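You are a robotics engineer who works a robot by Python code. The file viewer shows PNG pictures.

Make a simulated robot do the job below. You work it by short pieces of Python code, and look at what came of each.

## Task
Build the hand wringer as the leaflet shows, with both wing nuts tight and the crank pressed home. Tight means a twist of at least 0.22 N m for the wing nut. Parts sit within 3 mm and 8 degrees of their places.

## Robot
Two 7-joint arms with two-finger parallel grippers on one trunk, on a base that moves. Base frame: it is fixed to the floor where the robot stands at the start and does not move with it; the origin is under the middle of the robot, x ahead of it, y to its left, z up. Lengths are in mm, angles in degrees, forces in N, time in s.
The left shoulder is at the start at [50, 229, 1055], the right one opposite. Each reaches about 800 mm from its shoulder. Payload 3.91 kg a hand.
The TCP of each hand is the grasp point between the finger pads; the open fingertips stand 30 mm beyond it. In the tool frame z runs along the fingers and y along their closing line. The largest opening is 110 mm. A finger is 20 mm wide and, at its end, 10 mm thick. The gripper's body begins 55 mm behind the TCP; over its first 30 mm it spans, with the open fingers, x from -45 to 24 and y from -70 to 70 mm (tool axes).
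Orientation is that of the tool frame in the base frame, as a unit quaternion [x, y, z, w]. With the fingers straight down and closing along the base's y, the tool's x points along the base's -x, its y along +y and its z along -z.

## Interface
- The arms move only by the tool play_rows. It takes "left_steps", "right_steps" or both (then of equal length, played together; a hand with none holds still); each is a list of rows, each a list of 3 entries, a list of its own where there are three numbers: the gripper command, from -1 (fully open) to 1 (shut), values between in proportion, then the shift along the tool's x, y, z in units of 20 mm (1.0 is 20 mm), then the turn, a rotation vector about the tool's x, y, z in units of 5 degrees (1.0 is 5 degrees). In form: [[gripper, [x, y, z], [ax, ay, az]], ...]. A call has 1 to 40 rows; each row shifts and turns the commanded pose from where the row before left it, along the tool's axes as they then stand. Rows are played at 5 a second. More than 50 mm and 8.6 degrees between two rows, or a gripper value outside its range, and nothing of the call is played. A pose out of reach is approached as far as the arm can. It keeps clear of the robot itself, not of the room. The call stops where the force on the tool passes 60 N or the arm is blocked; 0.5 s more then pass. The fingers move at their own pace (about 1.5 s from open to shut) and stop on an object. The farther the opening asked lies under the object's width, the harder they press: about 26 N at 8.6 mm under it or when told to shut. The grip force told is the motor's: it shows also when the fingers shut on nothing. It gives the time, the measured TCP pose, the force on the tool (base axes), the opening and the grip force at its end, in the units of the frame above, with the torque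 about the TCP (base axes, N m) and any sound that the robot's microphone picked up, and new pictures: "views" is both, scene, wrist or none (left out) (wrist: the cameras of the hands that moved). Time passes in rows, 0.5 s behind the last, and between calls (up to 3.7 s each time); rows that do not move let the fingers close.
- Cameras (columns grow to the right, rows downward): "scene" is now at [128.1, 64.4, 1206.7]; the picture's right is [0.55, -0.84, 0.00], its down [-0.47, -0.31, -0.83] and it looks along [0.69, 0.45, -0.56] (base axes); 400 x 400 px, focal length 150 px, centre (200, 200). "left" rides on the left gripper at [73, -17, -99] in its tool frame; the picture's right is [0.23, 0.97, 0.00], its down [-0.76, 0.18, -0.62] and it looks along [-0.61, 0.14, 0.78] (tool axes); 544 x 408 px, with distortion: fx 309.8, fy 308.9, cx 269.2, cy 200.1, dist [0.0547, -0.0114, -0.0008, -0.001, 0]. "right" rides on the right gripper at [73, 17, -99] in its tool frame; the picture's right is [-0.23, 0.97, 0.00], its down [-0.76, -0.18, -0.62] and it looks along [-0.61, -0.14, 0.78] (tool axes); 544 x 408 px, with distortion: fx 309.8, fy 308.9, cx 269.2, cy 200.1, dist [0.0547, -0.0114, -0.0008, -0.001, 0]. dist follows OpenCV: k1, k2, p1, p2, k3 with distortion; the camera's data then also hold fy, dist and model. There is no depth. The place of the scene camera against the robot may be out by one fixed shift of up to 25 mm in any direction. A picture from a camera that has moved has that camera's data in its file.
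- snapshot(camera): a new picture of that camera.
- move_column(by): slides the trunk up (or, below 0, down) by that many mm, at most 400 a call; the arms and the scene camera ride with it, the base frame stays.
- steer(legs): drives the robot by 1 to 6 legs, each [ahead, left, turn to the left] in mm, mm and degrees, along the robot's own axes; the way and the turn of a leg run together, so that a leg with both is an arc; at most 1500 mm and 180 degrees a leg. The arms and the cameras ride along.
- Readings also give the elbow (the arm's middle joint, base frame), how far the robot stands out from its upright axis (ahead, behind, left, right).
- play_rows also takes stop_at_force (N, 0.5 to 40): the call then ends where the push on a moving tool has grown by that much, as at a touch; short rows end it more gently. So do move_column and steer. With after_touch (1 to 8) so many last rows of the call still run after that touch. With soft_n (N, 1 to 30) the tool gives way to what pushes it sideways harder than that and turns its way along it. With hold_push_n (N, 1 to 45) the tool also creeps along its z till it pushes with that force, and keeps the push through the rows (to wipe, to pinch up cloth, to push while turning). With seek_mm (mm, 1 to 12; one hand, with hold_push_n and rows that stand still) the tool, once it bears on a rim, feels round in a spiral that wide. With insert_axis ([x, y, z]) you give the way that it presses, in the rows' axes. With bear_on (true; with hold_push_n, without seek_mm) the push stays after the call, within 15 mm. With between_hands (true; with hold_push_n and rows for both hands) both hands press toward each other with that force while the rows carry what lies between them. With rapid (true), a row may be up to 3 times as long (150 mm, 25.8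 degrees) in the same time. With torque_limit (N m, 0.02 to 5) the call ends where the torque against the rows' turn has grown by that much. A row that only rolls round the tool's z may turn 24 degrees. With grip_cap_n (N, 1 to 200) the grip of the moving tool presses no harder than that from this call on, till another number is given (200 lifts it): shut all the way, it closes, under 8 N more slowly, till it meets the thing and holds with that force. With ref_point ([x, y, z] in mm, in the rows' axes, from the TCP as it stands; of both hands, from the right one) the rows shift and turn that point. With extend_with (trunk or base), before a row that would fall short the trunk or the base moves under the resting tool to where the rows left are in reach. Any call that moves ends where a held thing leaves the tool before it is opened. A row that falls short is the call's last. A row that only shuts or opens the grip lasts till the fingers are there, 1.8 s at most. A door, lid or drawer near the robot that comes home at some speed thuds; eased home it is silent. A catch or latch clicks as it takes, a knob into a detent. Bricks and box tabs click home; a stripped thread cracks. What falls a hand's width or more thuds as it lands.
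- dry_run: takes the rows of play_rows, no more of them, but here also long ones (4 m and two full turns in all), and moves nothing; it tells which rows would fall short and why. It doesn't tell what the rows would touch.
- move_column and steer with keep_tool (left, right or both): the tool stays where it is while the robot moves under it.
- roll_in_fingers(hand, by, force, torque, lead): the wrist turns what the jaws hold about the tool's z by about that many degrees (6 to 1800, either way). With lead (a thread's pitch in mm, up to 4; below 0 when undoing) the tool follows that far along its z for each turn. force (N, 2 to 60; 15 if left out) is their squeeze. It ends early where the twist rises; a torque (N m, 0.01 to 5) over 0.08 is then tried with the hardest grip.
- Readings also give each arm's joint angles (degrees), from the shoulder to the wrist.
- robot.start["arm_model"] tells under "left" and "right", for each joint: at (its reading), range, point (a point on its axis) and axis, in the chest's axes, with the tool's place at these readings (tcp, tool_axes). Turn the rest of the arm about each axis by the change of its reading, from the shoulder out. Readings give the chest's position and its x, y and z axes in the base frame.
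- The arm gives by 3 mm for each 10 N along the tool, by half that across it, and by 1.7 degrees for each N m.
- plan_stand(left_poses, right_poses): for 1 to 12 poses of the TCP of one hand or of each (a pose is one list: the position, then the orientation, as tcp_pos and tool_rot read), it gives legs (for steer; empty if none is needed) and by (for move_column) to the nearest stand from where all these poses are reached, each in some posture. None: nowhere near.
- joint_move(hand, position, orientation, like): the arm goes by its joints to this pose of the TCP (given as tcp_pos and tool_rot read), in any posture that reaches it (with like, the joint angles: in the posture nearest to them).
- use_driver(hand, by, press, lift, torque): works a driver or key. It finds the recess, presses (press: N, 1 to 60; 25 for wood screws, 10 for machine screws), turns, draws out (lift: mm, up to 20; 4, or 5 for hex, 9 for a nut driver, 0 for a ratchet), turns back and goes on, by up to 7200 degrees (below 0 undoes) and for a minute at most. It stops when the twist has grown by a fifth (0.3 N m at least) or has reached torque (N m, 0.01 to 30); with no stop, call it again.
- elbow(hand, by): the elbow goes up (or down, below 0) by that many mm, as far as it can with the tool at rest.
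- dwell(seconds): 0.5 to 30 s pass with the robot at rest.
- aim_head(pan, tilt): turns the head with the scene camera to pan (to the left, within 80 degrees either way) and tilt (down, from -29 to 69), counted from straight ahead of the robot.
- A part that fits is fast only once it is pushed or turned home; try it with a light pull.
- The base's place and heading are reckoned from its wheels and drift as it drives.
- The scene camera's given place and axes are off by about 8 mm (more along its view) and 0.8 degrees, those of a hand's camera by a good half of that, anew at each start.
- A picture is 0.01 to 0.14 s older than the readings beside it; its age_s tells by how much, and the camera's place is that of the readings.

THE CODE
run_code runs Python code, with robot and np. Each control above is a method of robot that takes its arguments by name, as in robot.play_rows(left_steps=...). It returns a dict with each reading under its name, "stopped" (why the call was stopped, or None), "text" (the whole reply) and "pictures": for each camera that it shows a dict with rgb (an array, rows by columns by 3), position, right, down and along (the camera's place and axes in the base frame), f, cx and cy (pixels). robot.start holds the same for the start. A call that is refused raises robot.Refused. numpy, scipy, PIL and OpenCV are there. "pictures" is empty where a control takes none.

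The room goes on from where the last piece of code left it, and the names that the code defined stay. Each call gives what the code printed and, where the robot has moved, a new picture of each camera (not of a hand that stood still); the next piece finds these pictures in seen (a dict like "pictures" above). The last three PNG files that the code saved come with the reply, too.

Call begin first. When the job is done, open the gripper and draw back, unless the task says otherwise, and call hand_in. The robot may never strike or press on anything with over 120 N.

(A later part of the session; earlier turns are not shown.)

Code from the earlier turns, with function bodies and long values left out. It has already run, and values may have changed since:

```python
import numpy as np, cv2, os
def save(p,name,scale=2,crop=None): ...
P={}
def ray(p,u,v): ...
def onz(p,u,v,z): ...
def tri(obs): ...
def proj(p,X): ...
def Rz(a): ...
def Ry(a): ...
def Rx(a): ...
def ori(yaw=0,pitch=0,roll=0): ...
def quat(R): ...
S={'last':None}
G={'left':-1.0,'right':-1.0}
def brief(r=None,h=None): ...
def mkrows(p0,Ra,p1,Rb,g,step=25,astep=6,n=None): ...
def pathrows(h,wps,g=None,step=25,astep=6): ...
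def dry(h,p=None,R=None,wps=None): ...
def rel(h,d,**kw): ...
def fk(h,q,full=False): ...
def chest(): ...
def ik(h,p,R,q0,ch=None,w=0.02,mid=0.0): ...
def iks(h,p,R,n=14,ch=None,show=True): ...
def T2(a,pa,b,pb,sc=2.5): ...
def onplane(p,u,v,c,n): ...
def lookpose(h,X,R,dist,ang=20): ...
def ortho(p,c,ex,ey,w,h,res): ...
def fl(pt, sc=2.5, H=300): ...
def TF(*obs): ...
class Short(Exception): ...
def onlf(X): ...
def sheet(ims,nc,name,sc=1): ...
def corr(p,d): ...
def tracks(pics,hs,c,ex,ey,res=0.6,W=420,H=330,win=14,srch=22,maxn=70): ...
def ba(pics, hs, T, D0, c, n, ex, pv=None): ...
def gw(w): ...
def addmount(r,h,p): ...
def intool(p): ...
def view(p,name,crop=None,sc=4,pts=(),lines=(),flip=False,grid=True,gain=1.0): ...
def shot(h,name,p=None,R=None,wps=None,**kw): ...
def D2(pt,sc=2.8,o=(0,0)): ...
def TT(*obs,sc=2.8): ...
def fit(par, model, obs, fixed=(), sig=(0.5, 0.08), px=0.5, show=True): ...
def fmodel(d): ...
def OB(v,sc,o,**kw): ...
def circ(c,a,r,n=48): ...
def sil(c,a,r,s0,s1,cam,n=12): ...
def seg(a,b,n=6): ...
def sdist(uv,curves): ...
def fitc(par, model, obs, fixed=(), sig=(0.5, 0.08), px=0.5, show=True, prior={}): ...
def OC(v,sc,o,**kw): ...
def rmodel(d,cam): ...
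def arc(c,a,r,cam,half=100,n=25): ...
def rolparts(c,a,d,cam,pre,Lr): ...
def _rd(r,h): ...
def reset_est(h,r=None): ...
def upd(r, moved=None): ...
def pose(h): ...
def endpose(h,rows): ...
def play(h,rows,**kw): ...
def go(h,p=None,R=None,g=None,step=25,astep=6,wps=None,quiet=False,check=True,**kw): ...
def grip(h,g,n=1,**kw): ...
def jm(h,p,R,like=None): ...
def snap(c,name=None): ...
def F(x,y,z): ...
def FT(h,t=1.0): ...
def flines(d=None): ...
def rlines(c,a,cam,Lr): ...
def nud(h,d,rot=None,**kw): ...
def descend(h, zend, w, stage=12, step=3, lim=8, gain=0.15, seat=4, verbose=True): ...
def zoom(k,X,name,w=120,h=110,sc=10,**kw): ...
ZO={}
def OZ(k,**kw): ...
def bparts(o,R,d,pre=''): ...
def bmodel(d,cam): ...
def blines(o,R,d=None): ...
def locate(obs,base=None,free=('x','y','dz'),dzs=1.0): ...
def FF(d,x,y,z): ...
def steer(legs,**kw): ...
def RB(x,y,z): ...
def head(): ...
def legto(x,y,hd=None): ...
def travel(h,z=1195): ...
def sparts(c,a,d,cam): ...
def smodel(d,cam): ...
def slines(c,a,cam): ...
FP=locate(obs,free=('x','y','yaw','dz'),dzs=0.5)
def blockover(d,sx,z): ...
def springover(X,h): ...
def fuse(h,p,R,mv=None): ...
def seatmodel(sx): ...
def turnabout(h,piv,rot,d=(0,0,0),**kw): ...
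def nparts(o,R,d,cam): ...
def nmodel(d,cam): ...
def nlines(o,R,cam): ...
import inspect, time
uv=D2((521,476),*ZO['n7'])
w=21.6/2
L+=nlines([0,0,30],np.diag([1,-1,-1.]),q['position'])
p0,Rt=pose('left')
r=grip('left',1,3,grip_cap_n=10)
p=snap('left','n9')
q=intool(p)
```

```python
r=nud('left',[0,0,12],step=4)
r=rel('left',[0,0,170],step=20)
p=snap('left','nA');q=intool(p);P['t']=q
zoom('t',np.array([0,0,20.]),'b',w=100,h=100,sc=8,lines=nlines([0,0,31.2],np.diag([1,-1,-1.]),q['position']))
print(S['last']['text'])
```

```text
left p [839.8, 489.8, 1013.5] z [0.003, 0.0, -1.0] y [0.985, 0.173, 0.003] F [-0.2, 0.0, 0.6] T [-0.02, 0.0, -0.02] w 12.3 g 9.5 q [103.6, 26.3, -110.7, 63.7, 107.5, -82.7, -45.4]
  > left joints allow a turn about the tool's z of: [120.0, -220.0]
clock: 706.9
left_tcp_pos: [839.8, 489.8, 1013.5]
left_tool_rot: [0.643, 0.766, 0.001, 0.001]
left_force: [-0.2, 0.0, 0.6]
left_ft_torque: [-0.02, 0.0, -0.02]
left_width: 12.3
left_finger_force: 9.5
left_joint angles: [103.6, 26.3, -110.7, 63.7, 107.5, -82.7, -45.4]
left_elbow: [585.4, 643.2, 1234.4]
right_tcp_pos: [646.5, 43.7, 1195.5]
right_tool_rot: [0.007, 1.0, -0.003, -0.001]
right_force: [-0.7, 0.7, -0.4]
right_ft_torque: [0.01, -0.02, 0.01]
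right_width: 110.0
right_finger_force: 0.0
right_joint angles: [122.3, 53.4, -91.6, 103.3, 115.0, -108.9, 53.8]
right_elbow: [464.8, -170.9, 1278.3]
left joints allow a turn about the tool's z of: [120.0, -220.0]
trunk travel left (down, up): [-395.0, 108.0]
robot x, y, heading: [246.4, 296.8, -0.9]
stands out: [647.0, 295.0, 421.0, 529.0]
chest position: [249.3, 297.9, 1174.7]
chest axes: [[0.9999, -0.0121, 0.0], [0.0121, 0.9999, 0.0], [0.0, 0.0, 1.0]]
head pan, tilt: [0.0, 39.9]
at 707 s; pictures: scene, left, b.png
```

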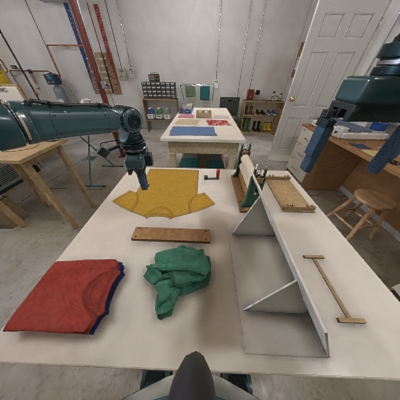

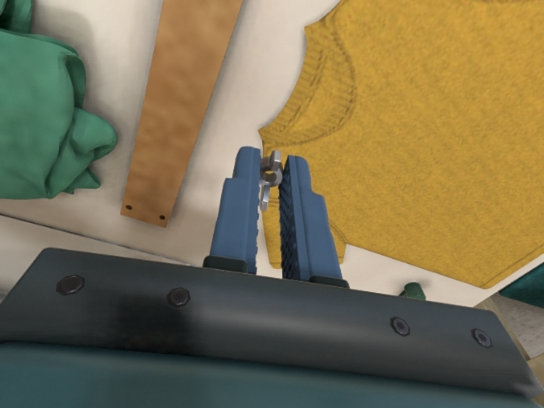

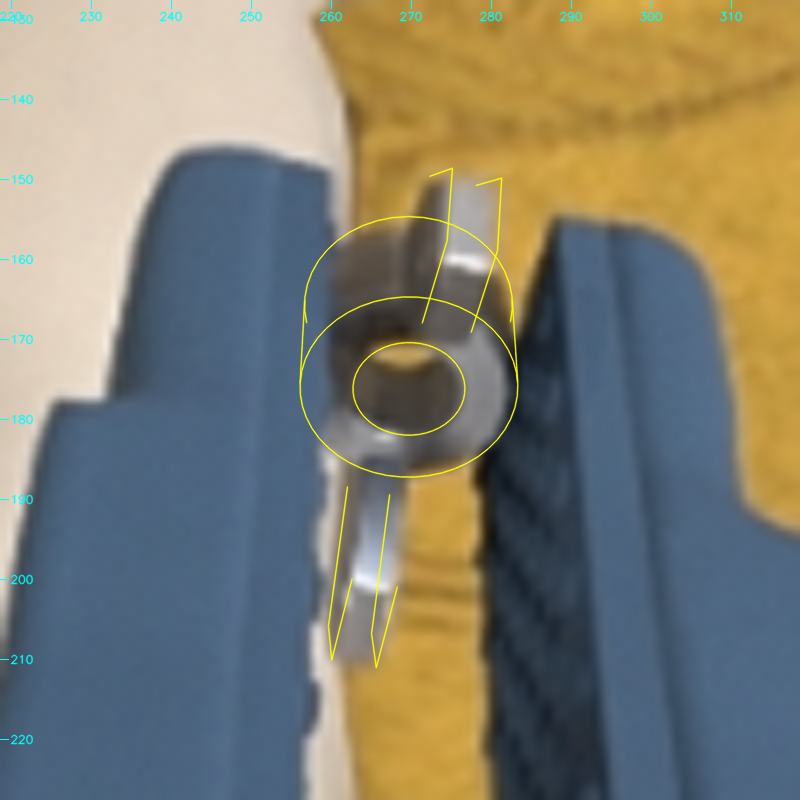

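```python
r=go('left',RB(400,330,1195),ori(head(),0),quiet=True);brief(r,'left')
r=steer([[-25,175,0]])
r=go('right',[770,380,1080],ori(60,0),quiet=True);brief(r,'right');print(r['right_elbow'])
r=go('right',[770,380,1000],ori(90,0),quiet=True);brief(r,'right');print(r['right_elbow'])
upd(robot.dwell(seconds=0.5));p=snap('right','b1');view(p,'a',sc=2)
```

```text
left p [653.7, 620.7, 1197.2] z [-0.008, -0.004, -1.0] y [0.014, 1.0, -0.004] F [0.7, 0.8, 0.9] T [0.02, 0.01, -0.02] w 12.3 g 8.7 q [139.8, 60.8, -114.5, 100.2, 116.7, -105.7, 37.9]
  > left joints allow a turn about the tool's z of: [210.0, -140.0]
base [230.9, 475.0, -0.7] chest [226.1, 475.5, 1175.7] None
right p [769.1, 380.2, 1078.4] z [0.0, 0.0, -1.0] y [-0.865, 0.501, 0.0] F [-1.6, -0.3, 0.1] T [0.0, 0.01, 0.01] w 110.0 g 0.0 q [102.3, 18.9, -92.6, 69.8, 100.4, -95.3, -9.3]
  > right joints allow a turn about the tool's z of: [180.0, -160.0]
[568.4, 164.1, 1236.4]
right p [771.8, 378.2, 1000.3] z [-0.004, -0.001, -1.0] y [-1.0, -0.006, 0.004] F [0.3, 0.2, -0.2] T [0.01, 0.0, 0.01] w 110.0 g 0.0 q [95.2, 20.0, -95.1, 72.3, 95.7, -88.5, -38.7]
  > right joints allow a turn about the tool's z of: [210.0, -130.0]
[569.6, 154.7, 1196.5]
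at 717 s; pictures: scene, right, left, a.png
```

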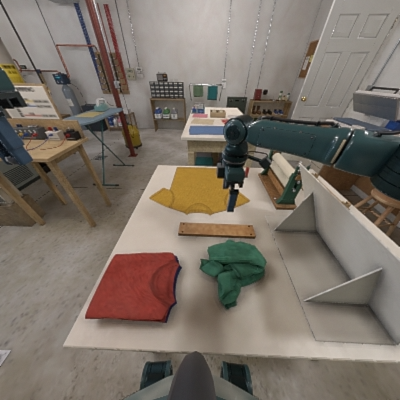

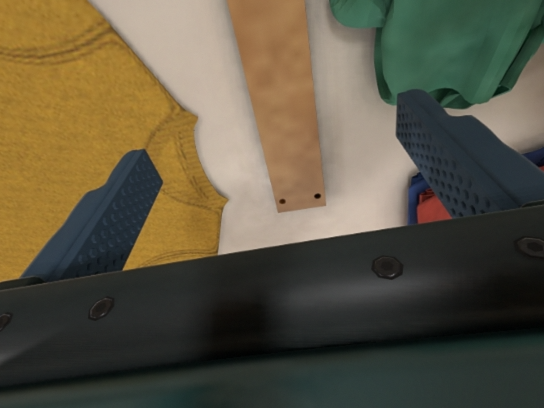

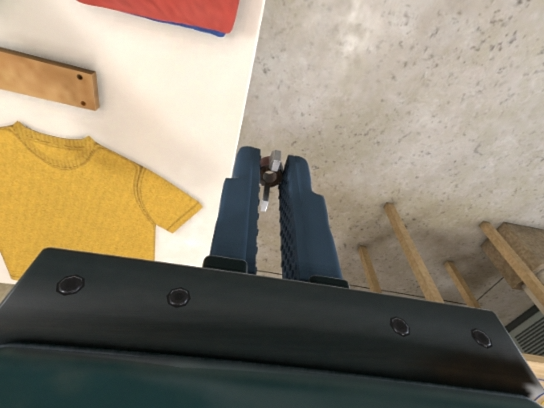

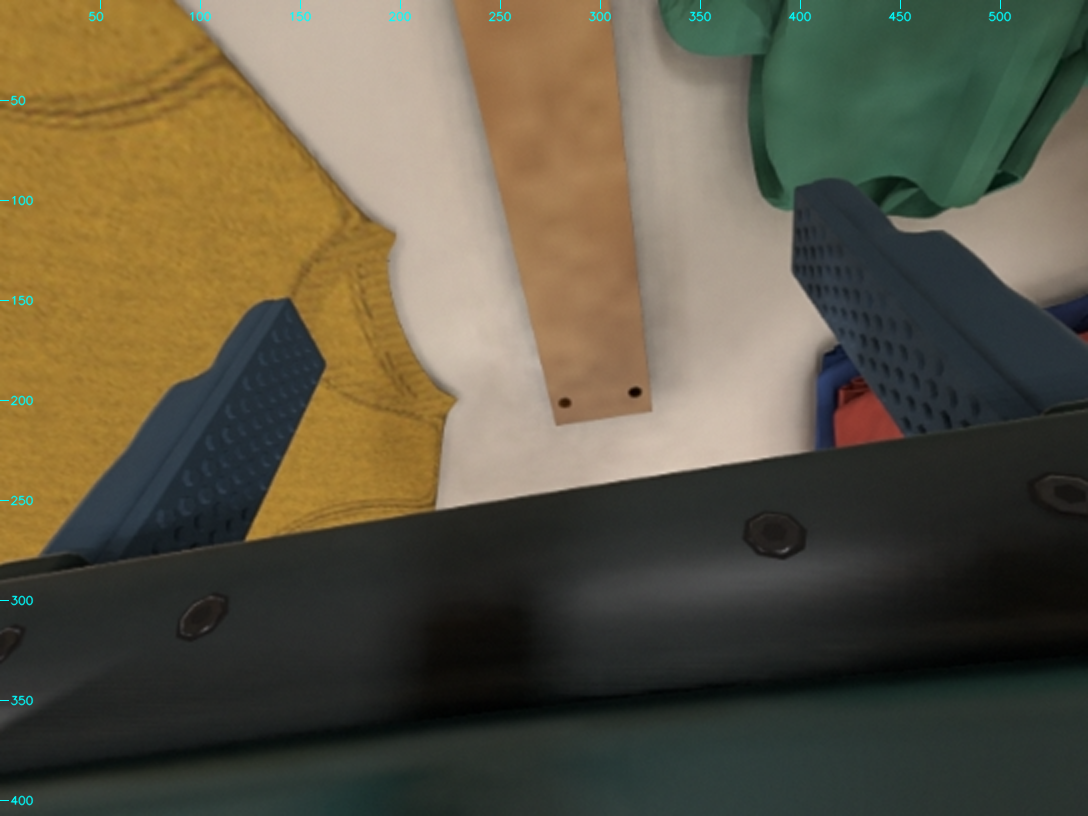

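```python
r=upd(robot.move_column(by=95),'all');print(r['chest position'],r['right_elbow'],r['right_tcp_pos'])
r=upd(robot.elbow(hand='right',by=50),'all');print(r['right_elbow']);brief(r,'right')
R=ori(90,0)
X1=np.array([770,540,815]);X2=np.array([770,275,815])
pp=lookpose('right',X1,R,200,ang=15);print(pp)
p=shot('right','b2',pp,R);print(S['last']['right_elbow'])
view(p,'a',sc=2)
```

```text
[227.6, 475.9, 1270.8] [566.0, 157.1, 1293.1] [773.4, 377.3, 1094.7]
[567.3, 166.3, 1338.7]
right p [771.0, 378.2, 1094.2] z [0.001, -0.001, -1.0] y [-1.0, -0.001, -0.001] F [-0.7, -0.2, -0.5] T [0.02, -0.02, 0.02] w 110.0 g 0.1 q [104.5, 17.8, -111.6, 72.3, 108.7, -78.7, -40.5]
[762.89 561.61 907.78]
[540.8, 379.1, 1192.0]
at 723 s; pictures: scene, right, left, a.png
```

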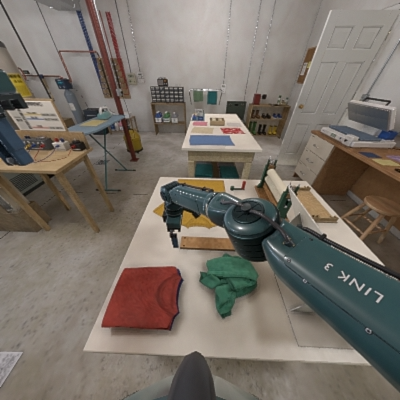

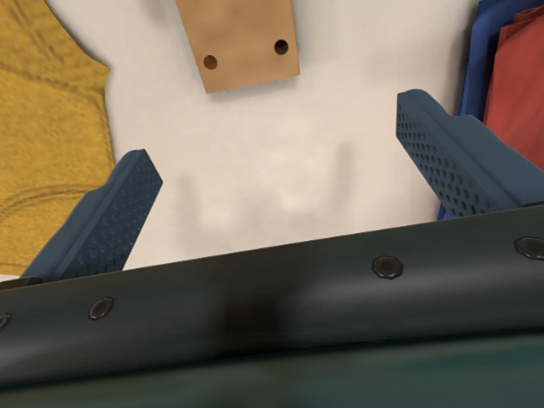

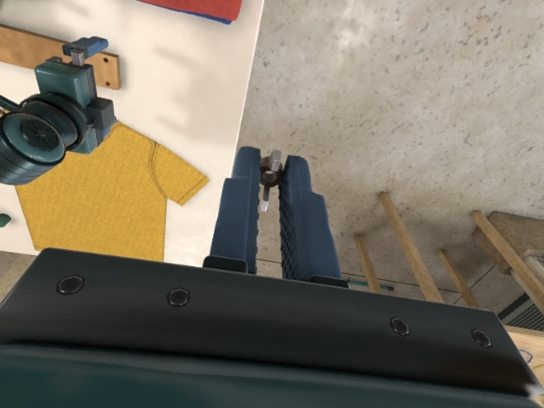

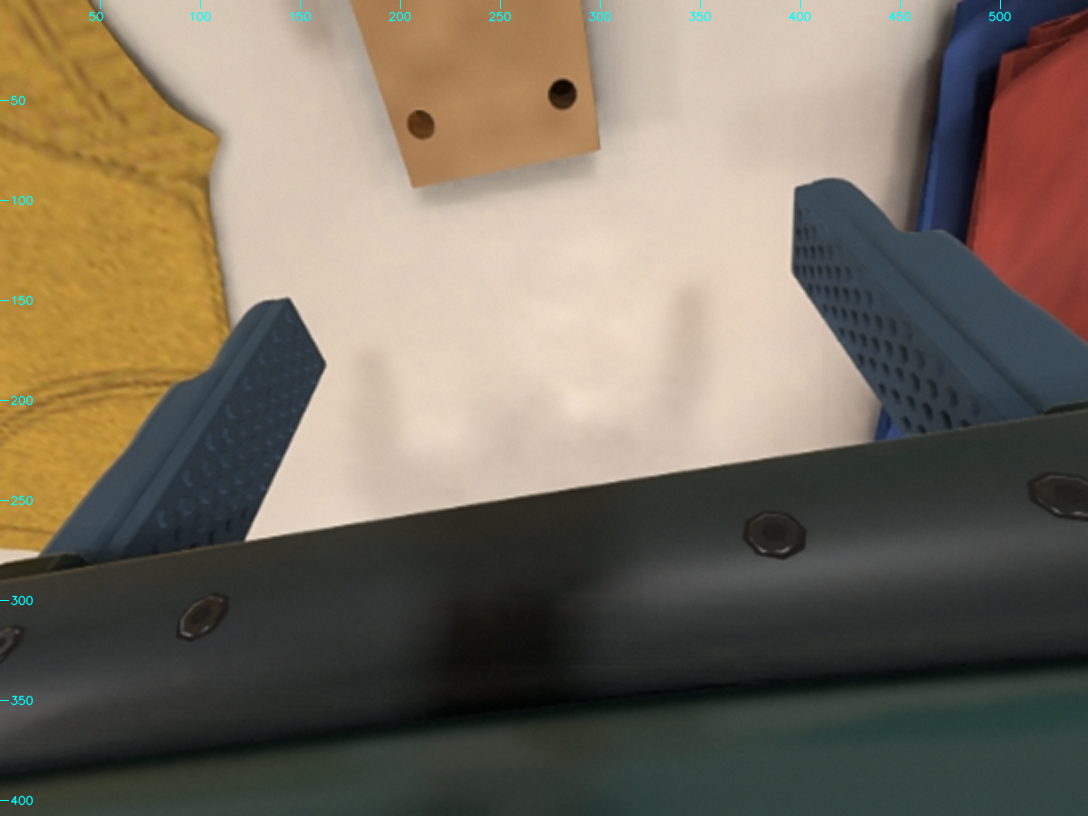

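```python
R=ori(20,0)
pp=lookpose('right',[770,530,815],R,215,ang=24);print(pp)
p=shot('right','b3',wps=[(pose('right')[0]+[0,0,30],pose('right')[1]),(pp,R)]);print(S['last']['right_elbow'])
view(p,'a',sc=2)
pp=lookpose('right',[770,290,815],R,235,ang=22);print(pp)
p=shot('right','b4',wps=[(np.array([780,420,980.]),R),(pp,R)]);print(S['last']['right_elbow'])
view(p,'b',sc=2)
```

```text
[753.97 533.66 910.98]
[569.5, 330.4, 1217.0]
[752.6  295.72 932.3 ]
[557.7, 121.5, 1269.4]
at 730 s; pictures: scene, right, a.png, b.png
```

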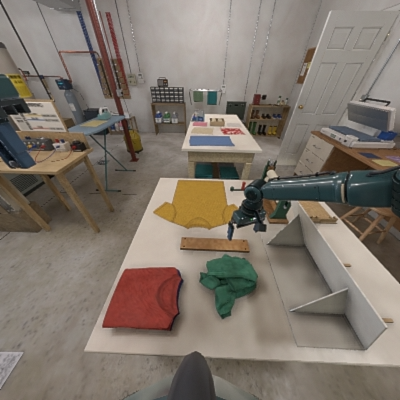

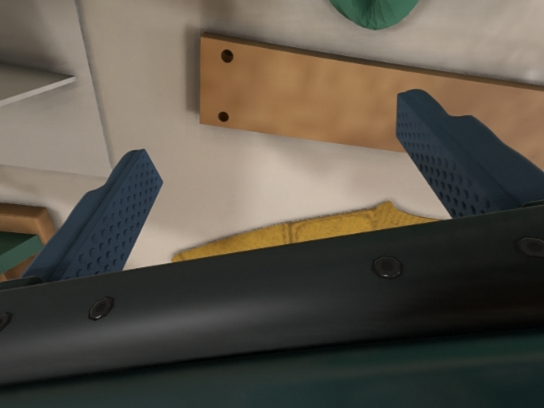

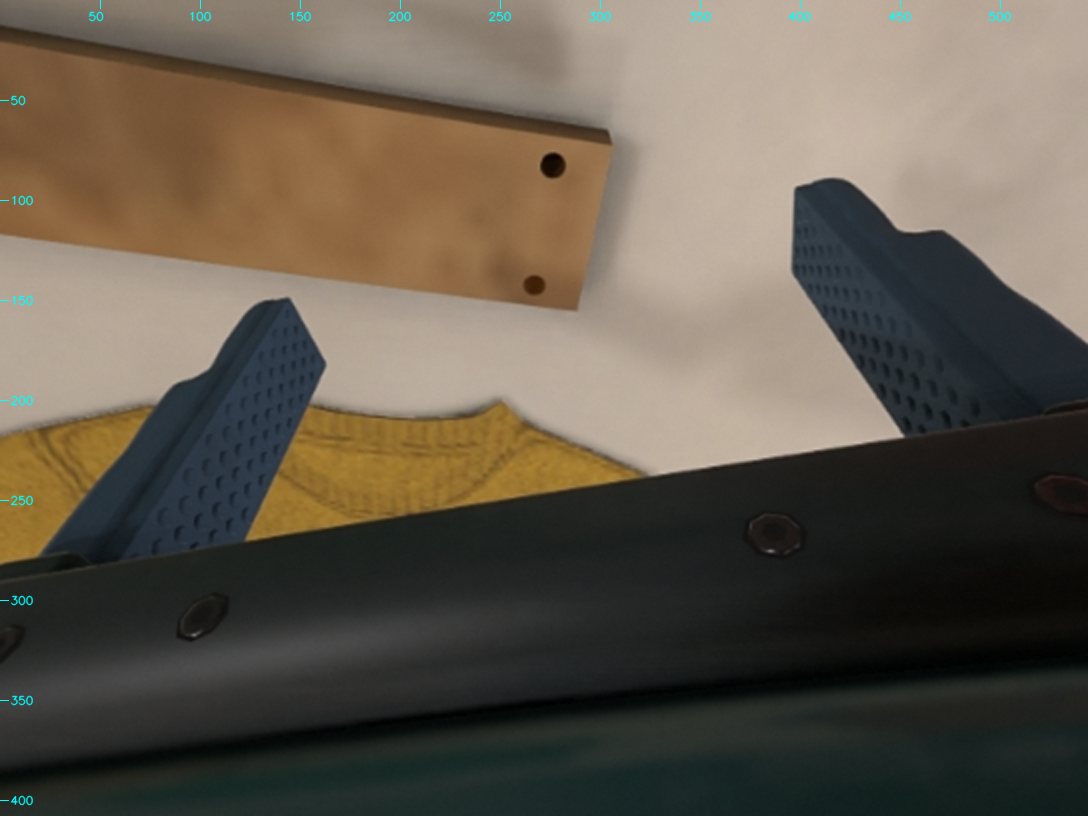

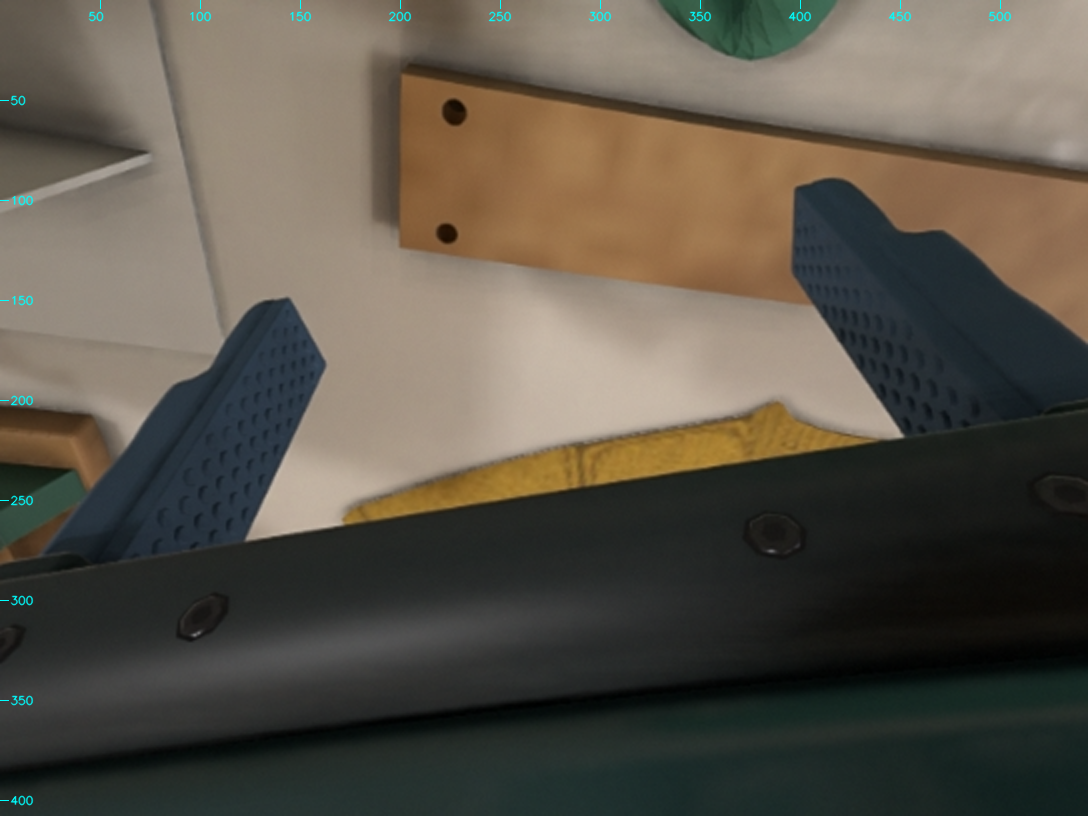

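```python
def tparts(o,R,d,cam=None):
    T=lambda *v:R@np.array(v,float)+o;M={}
    for E,sx in(('A',1),('B',-1)):
        for Sd,sy in(('n',1),('f',-1)):
            M[E+Sd+'h']=T(sx*d['hx'],sy*d['hy'],0);M[E+Sd+'c']=T(sx*d['L'],sy*d['W'],0);M[E+Sd+'b']=T(sx*d['L'],sy*d['W'],-d['T'])
            M[E+Sd+'o']=[circ(M[E+Sd+'h'],R[:,2],d['r'])];M[E+Sd+'u']=T(sx*d['hx'],sy*d['hy'],-d['T']);M[E+Sd+'uo']=[circ(M[E+Sd+'u'],R[:,2],d['r'])]
    for Sd in 'nf':
        M[Sd+'top']=[np.linspace(M['A'+Sd+'c'],M['B'+Sd+'c'],30)];M[Sd+'bot']=[np.linspace(M['A'+Sd+'b'],M['B'+Sd+'b'],30)]
    return M
def tR(d): return Rz(d['yaw'])@Ry(d.get('ry',0))@Rx(d.get('rx',0))
def tmodel(d,cam=None): return tparts(np.array([d['x'],d['y'],d['z']]),tR(d),d,cam)
def tlines(M):
    L=M['ntop']+M['ftop']+M['nbot']+M['fbot']
    for E in 'AB':
        L.append(np.array([M[E+'nc'],M[E+'fc'],M[E+'fb'],M[E+'nb'],M[E+'nc']]))
        for Sd in 'nf': L+=M[E+Sd+'o']
    return L
o0=(0,0)
obs=OC('b2',2,o0,Afh=(421,124.5),Anh=(562.5,94),Afc=(413.5,188),Anc=(600,149.5),Afo=[(407,124),(435,125)],Ano=[(548,94),(577,94)])+OC('b3',2,o0,Anh=(553,165),Afh=(534.5,285),Anc=(611.5,145),Afc=(577,310.5),Anb=(609,129),ntop=[(0,41)],nbot=[(0,25)],ftop=[(0,234)])+OC('b4',2,o0,Bnh=(454,112),Bfh=(446.5,233.5),Bnc=(402,76),Bfc=(399.5,246),Bnb=(407,63),ftop=[(800,303)])+OC('b1',2,o0,Afh=(565,403),Anh=(635,392),Afc=(556,425.5),Anc=(652.5,411))
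TP=fitc(dict(x=770,y=400,z=815,yaw=90,hx=134,hy=20,L=148,W=30,T=15,r=4),tmodel,obs)
view(P['b3'],'a',(150,30,350,180),5,lines=tlines(tmodel(TP)));view(P['b4'],'b',(150,10,350,160),5,lines=tlines(tmodel(TP)))
```

```text
x=766.35(0.47), y=402.96(0.38), z=815.97(1.25), yaw=88.28(0.08), hx=134.76(0.43), hy=20.40(0.16), L=151.32(0.49), W=28.45(0.21), T=15.35(0.86), r=3.99(0.14)
rms px 0.30 []
at 730 s; pictures: a.png, b.png
```

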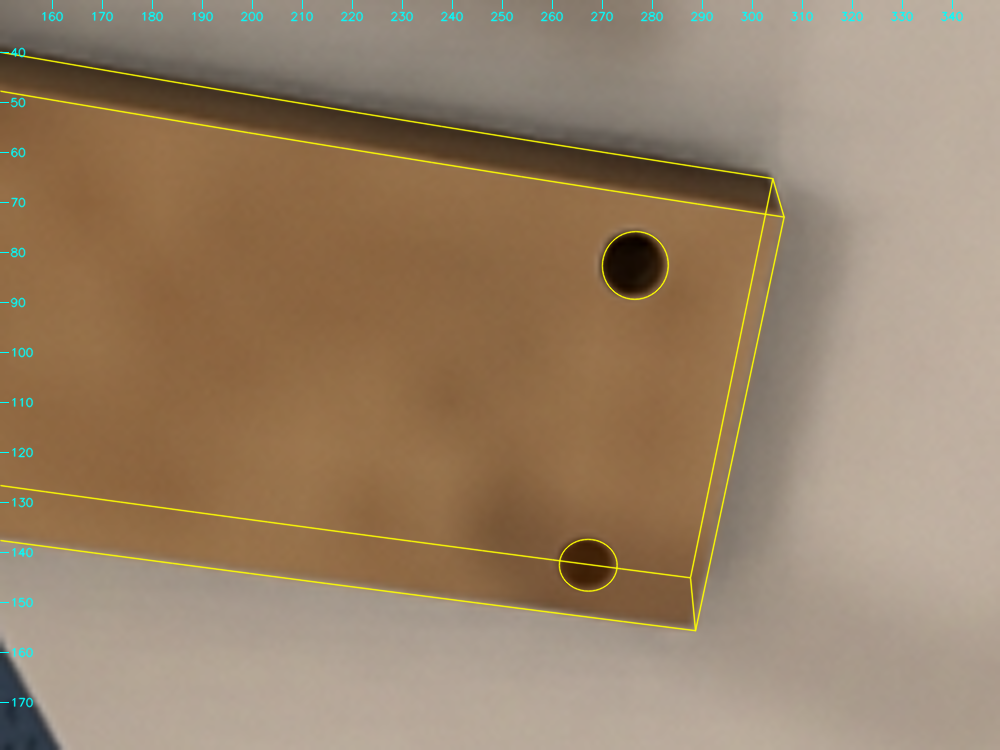

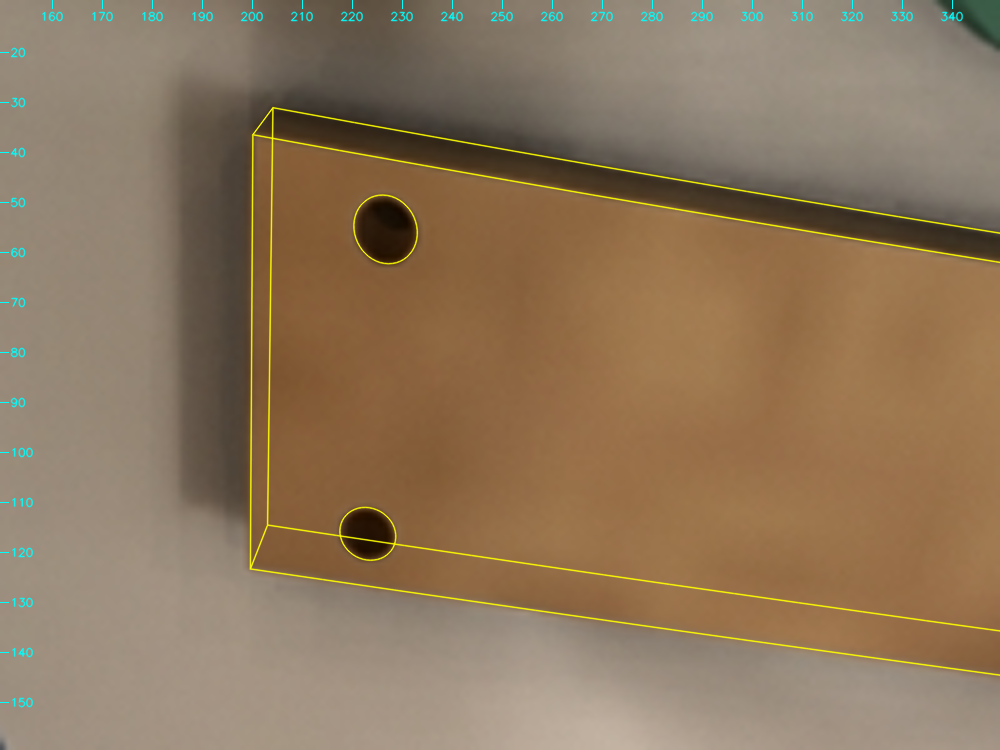

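```python
Rb=ori(TP['yaw'],0);cB=np.array([TP['x'],TP['y'],0])
r=go('right',wps=[(cB+[0,0,950],ori(50,0)),(cB+[0,0,900],Rb)],g=gw(76),quiet=True);print(r['right_elbow'])
r=go('right',cB+[0,0,862],Rb,step=10);print(r['right_elbow'])
upd(robot.dwell(seconds=0.7));p=snap('right','b5');view(p,'a',(100,0,450,260),3,lines=tlines(tmodel(TP)));print(pose('right'))
```

```text
[580.7, 211.2, 1228.3]
right p [765.7, 404.5, 862.2] z [0.003, 0.003, -1.0] y [-0.999, 0.034, -0.003] F [-0.7, 0.3, 0.4] T [0.03, -0.01, 0.01] w 76.1 g 0.0 q [78.1, 6.9, -117.3, 54.2, 97.3, -59.7, -40.4]
  > right joints allow a turn about the tool's z of: [220.0, -130.0]
[573.6, 224.0, 1197.6]
(array([765.63, 403.76, 861.96]), array([[-0.03, -1.  ,  0.  ],
       [-1.  ,  0.03,  0.  ],
       [-0.  , -0.  , -1.  ]]))
at 735 s; pictures: scene, right, a.png
```

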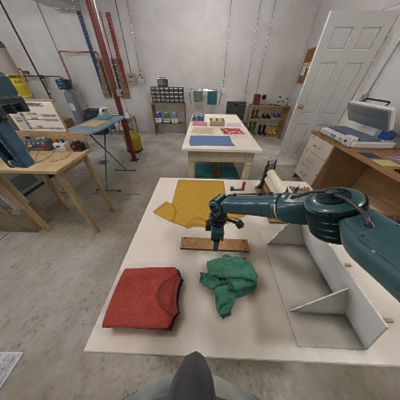

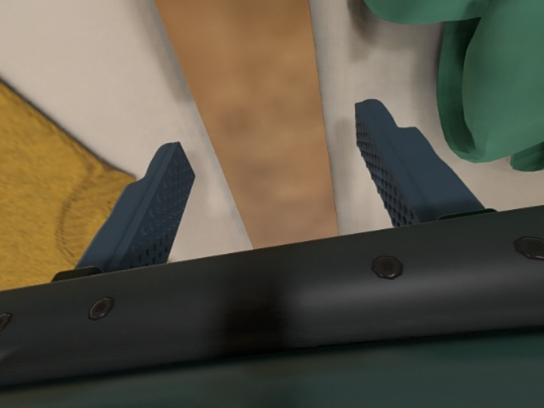

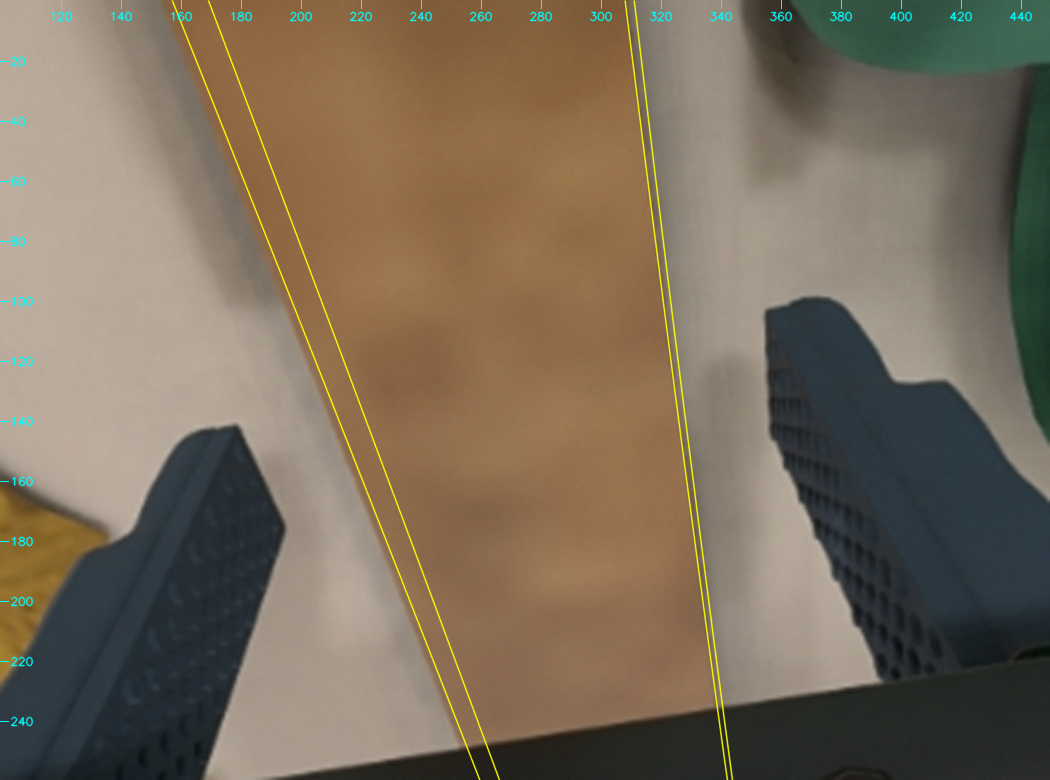

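```python
r=go('right',cB+[0.4,0,832.5],Rb,step=4,stop_at_force=8);print(FT('right',0.6),pose('right')[0])
r=grip('right',1,2,grip_cap_n=15);G['right']=1;brief(r,'right');print(FT('right',0.6))
r=grip('right',1,2,grip_cap_n=200);brief(r,'right');print(FT('right',1.0))
pg,Rg=pose('right');print(pg)
BT=(Rg.T@(np.array([TP['x'],TP['y'],TP['z']])-pg),Rg.T@tR(TP));print(BT)
r=nud('right',[0,0,15],step=3);print(FT('right',1.5))
p=snap('right','b6');pc,Rc=pose('right')
view(p,'a',(100,0,450,260),3,lines=tlines(tparts(pc+Rc@BT[0],Rc@BT[1],TP)))
```

```text
right p [767.2, 401.6, 831.6] z [0.001, 0.004, -1.0] y [-1.0, 0.025, -0.001] F [0.1, -0.2, -0.7] T [0.01, -0.02, 0.04] w 76.1 g 0.0 q [73.6, 4.7, -116.6, 47.4, 96.7, -58.3, -44.4]
  > right joints allow a turn about the tool's z of: [220.0, -120.0]
(array([ 0.6, -0.3, -0.3]), array([0.01, 0.03, 0.04])) [766.92 402.47 832.25]
right p [767.5, 402.1, 832.0] z [0.001, -0.001, -1.0] y [-1.0, 0.028, -0.001] F [0.2, 0.5, 0.1] T [-0.02, 0.01, -0.04] w 57.6 g 15.3 q [73.6, 4.4, -116.7, 47.2, 96.5, -58.6, -44.2]
  > right joints allow a turn about the tool's z of: [220.0, -120.0]
(array([-0.7,  0.1,  1.1]), array([-0.03, -0.02, -0.05]))
right p [767.4, 402.0, 832.0] z [0.0, 0.0, -1.0] y [-1.0, 0.028, 0.0] F [0.6, -0.3, -0.1] T [-0.01, -0.05, -0.02] w 57.6 g 25.5 q [73.6, 4.4, -116.7, 47.2, 96.6, -58.6, -44.2]
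  > right joints allow a turn about the tool's z of: [220.0, -120.0]
(array([ 0.4, -0.6,  0.3]), array([ 0.07, -0.01, -0.01]))
[767.11 402.32 832.16]
(array([-0.62,  0.79, 16.19]), array([[-1., -0., -0.],
       [-0.,  1., -0.],
       [ 0., -0., -1.]]))
(array([-0.4, -0.1, -3. ]), array([-0.04,  0.03,  0.05]))
at 744 s; pictures: scene, right, a.png
```

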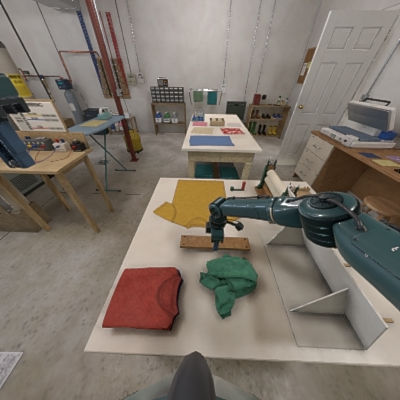

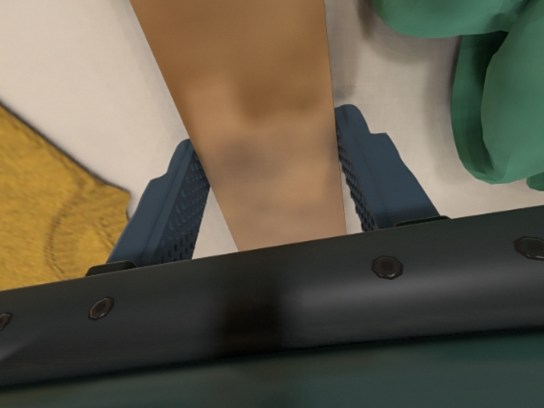

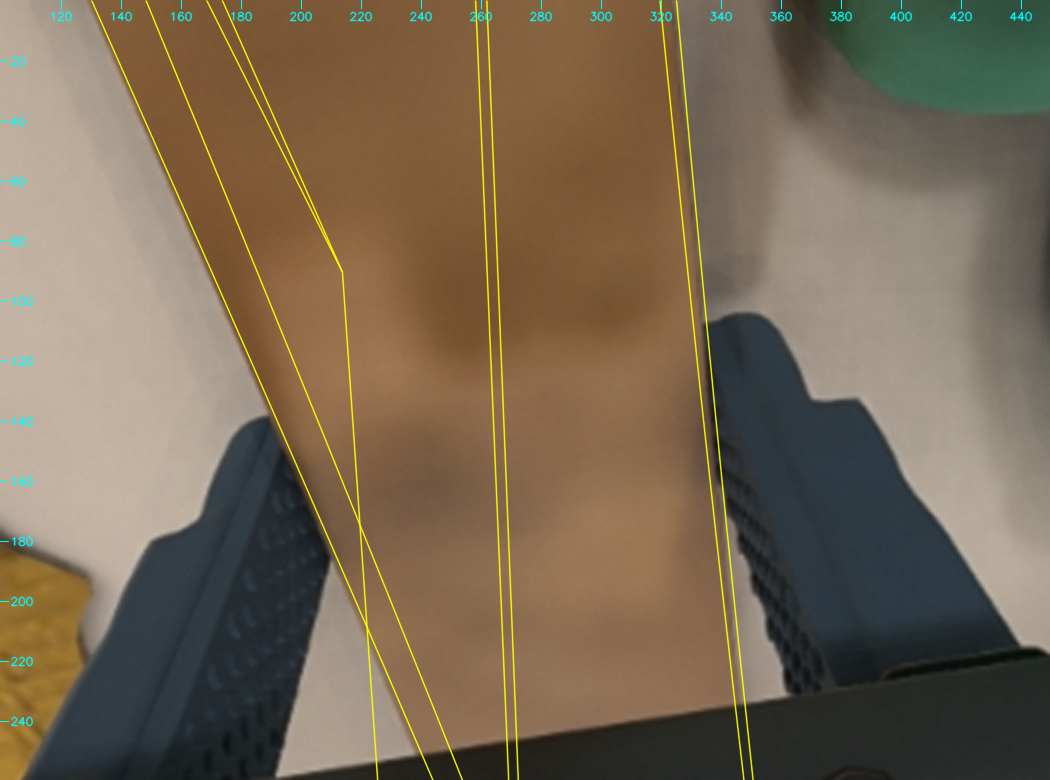

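```python
BT=(np.array([-0.62,0,16.0]),BT[1])
r=rel('right',[0,0,160],step=15,quiet=True)
r=go('right',wps=[(np.array([740,380,1230.]),Rb),(RB(420,-210,1270),ori(head()+90,0))],step=20)
r=steer([[-160,0,0]])
r=upd(robot.move_column(by=-60),'all');print(r['chest position']);brief(r)
r=upd(robot.aim_head(pan=-60,tilt=45))
```

```text
right p [644.5, 263.0, 1270.3] z [-0.003, 0.003, -1.0] y [-1.0, 0.008, 0.003] F [0.0, -0.2, -1.9] T [-0.02, 0.01, -0.02] w 57.4 g 25.5 q [126.7, 46.3, -103.3, 102.0, 117.4, -98.3, -35.3]
  > right joints allow a turn about the tool's z of: [220.0, -140.0]
base [68.6, 475.6, -0.8] chest [68.2, 476.8, 1274.4] None
[67.2, 477.7, 1216.6]
left p [472.2, 800.2, 1233.5] z [-0.008, -0.002, -1.0] y [0.014, 1.0, -0.002] F [0.6, -0.6, 0.0] T [0.0, -0.02, 0.01] w 12.3 g 8.9 q [139.3, 61.2, -114.6, 100.8, 116.3, -105.2, 38.0]
right p [486.9, 264.3, 1211.2] z [-0.003, 0.003, -1.0] y [-1.0, 0.01, 0.003] F [0.0, 0.2, -1.9] T [0.02, -0.01, -0.01] w 57.4 g 26.0 q [126.4, 46.2, -103.1, 102.0, 117.2, -98.3, -35.1]
at 756 s; pictures: scene, right, left
```

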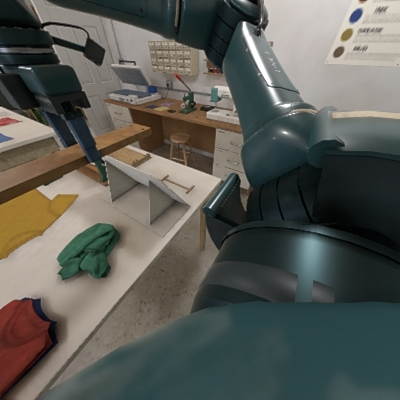

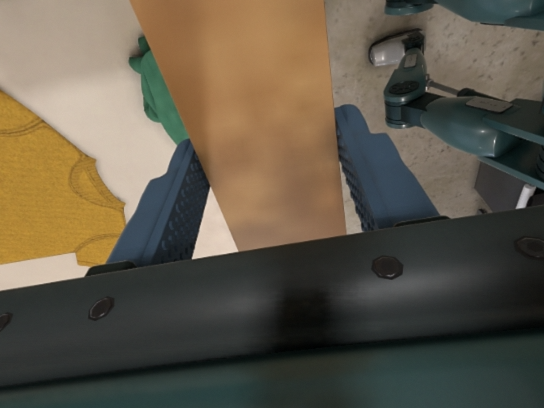

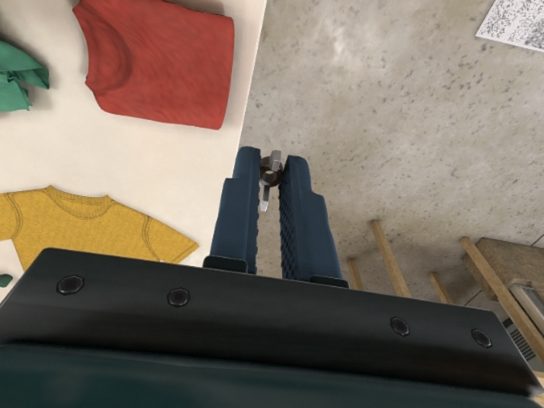

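```python
r=upd(robot.aim_head(pan=0,tilt=45))
r=steer([legto(60,-660)]);p=snap('scene','s1');view(p,'a',sc=2)
```

```text
base [58.8, -664.0, -1.2] chest [59.3, -666.1, 1216.3] None
at 768 s; pictures: scene, right, left, a.png
```

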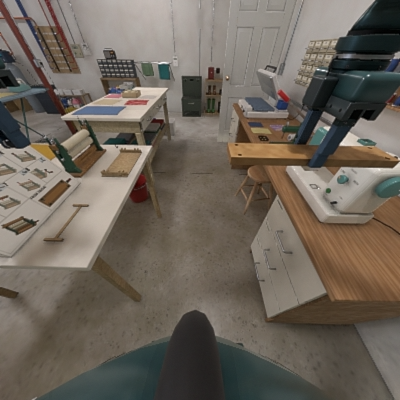

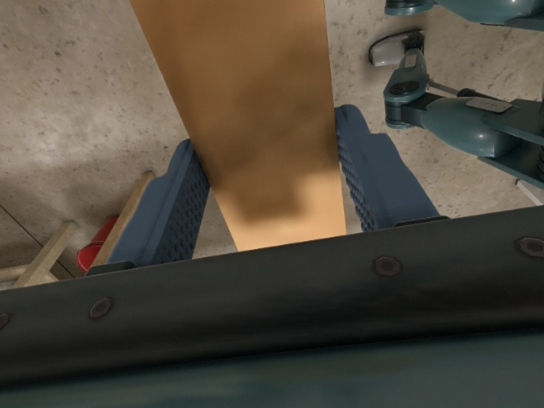

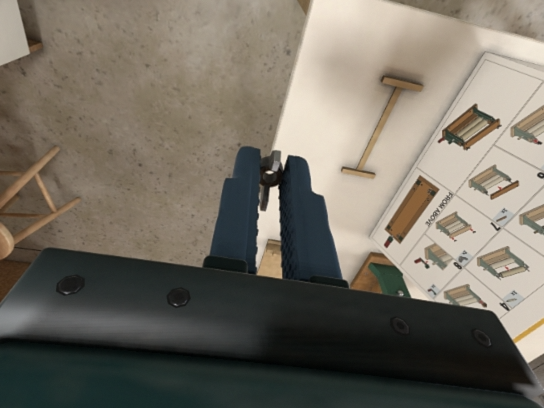

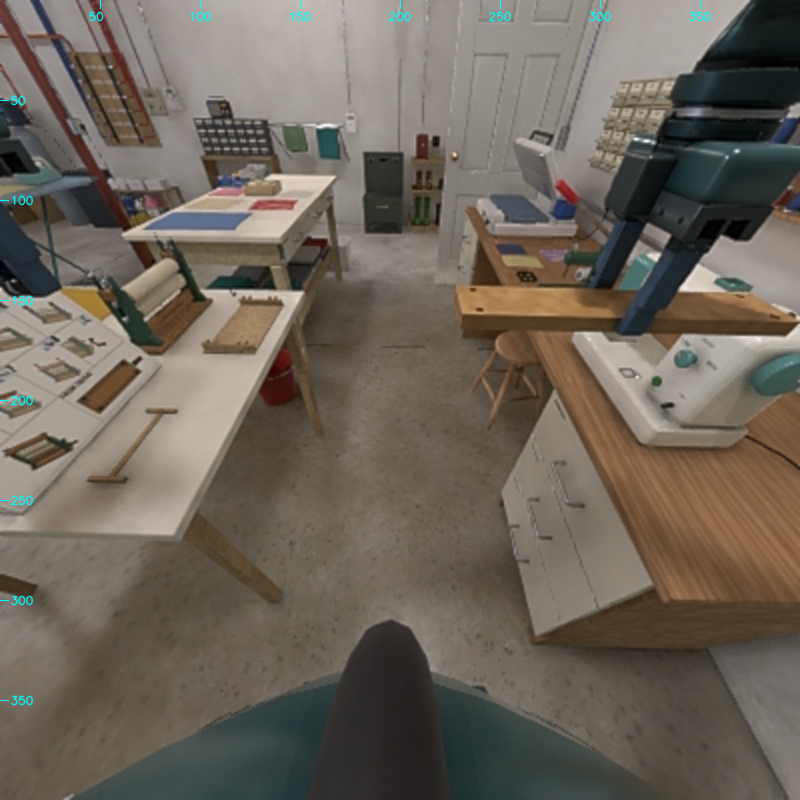

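```python
r=steer([legto(985,-680)])
r=steer([[0,0,88-head()]]);p=snap('scene','s1');view(p,'a',sc=2)
print(onz(p,200,250,800))
```

```text
base [986.1, -680.4, -2.3] chest [984.6, -683.3, 1217.0] None
base [985.3, -686.7, 88.1] chest [984.6, -683.2, 1217.0] None
[ 996.59 -274.96  800.  ]
at 777 s; pictures: scene, right, left, a.png
```

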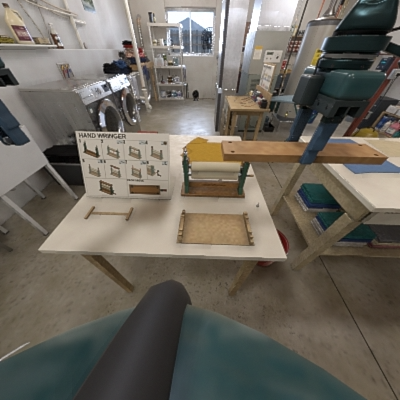

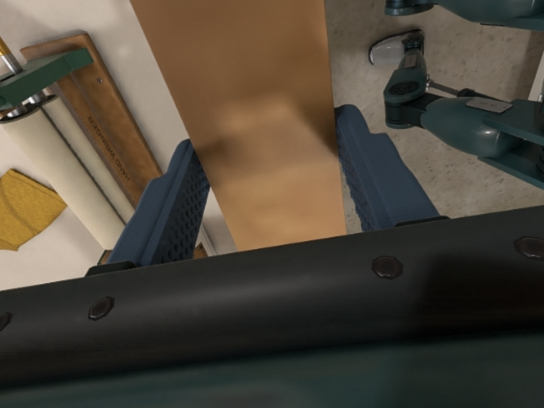

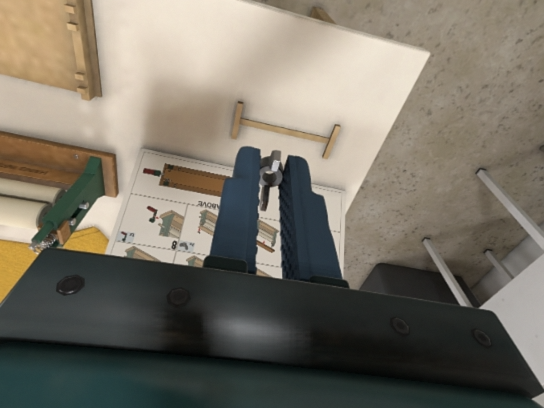

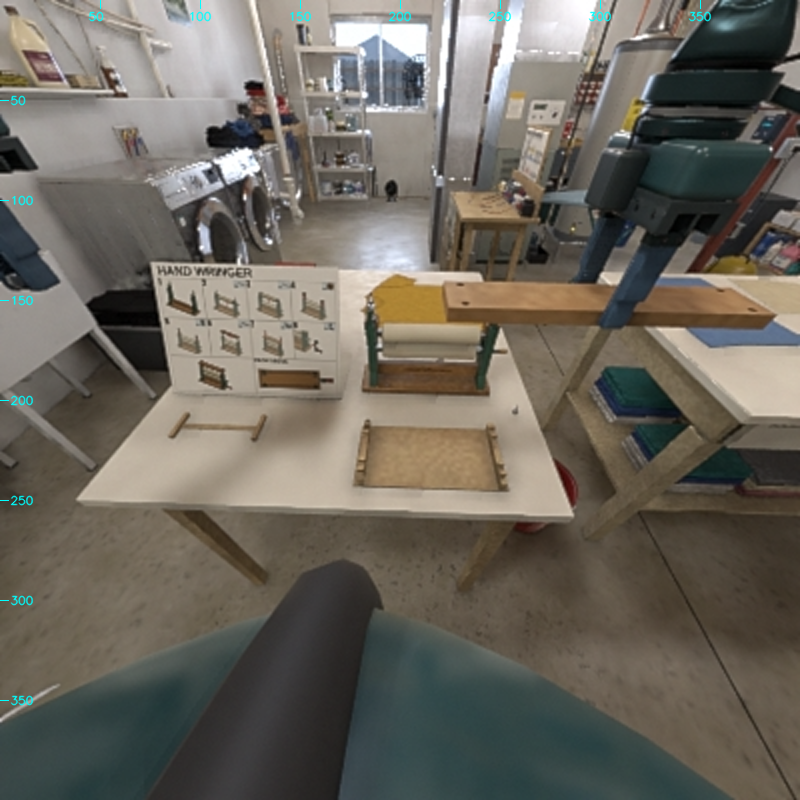

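```python
e1=onz(p,100,253,800);e2=onz(p,280,259,800);print(e1,e2, onz(p,181.5,196,800),onz(p,245,197.5,800))
ye=np.interp(990,[e1[0],e2[0]],[e1[1],e2[1]]);print(ye)
r=steer([legto(1000,ye-192)]);brief(r)
```

```text
[ 614.75 -276.46  800.  ] [1292.13 -318.57  800.  ] [906.88  31.55 800.  ] [1241.29   10.83  800.  ]
-299.7861527389433
base [1001.1, -492.1, 88.4] chest [1001.3, -490.4, 1217.8] None
left p [686.7, -79.7, 1232.0] z [-0.0, -0.006, -1.0] y [-0.999, 0.034, -0.0] F [-0.6, 0.3, -0.1] T [0.02, -0.04, -0.02] w 12.3 g 9.8 q [139.3, 61.2, -114.6, 100.9, 116.2, -105.2, 38.0]
right p [1223.4, -76.5, 1210.9] z [-0.002, 0.0, -1.0] y [-0.032, -0.999, 0.0] F [-0.4, -1.9, -2.4] T [-0.01, 0.03, 0.01] w 57.4 g 25.1 q [126.3, 46.3, -103.1, 102.1, 117.2, -98.3, -35.1]
at 779 s; pictures: scene, right, left
```

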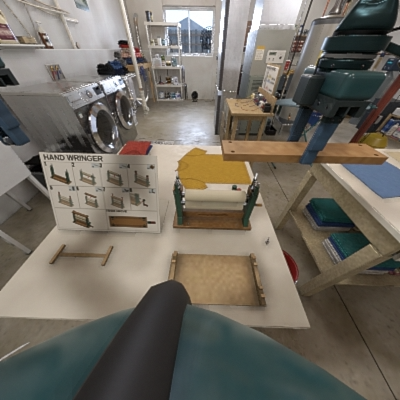

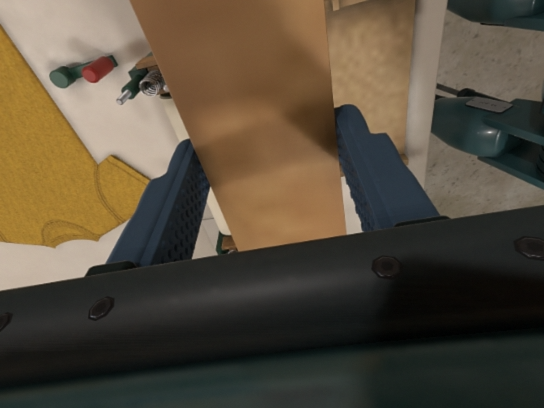

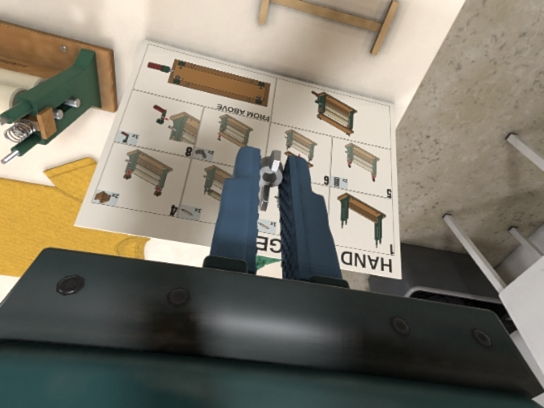

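```python
print(FP)
Rb=ori(178.2,0)
p=shot('right','f1',[1220,-50,1100],Rb)
view(p,'a',(0,0,300,260),3.5,lines=flines(FP))
p=shot('right','f2',[980,-45,1100],Rb)
view(p,'b',(0,0,300,260),3.5,lines=flines(FP))
```

```text
{'x': 1070.2501175173957, 'y': 50.13054907851219, 'dz': 0.853126710458182, 'yaw': -1.8034351057043818, 'sx': 133.46927356272968, 'py': 20.338863953159795, 'zpin': 1027.416783702942, 'zstud': 1037.1001082645805, 'scx': 99.12386811151386, 'scy': 37.824694271418075, 'zsc': 820.0968256685126, 'bx': 157.76960751001624, 'by': 48.91161138208826, 'zbase': 818.2499572649349, 't': 9.606698571077036, 'W': 28.322103524795914, 'zt': 979.7467942679903, 's': 6.865856833367506, 'zb': 899.774785693297, 'chz': 4.3646601987131, 'chy': 2.725601155712023}
at 784 s; pictures: scene, right, a.png, b.png
```

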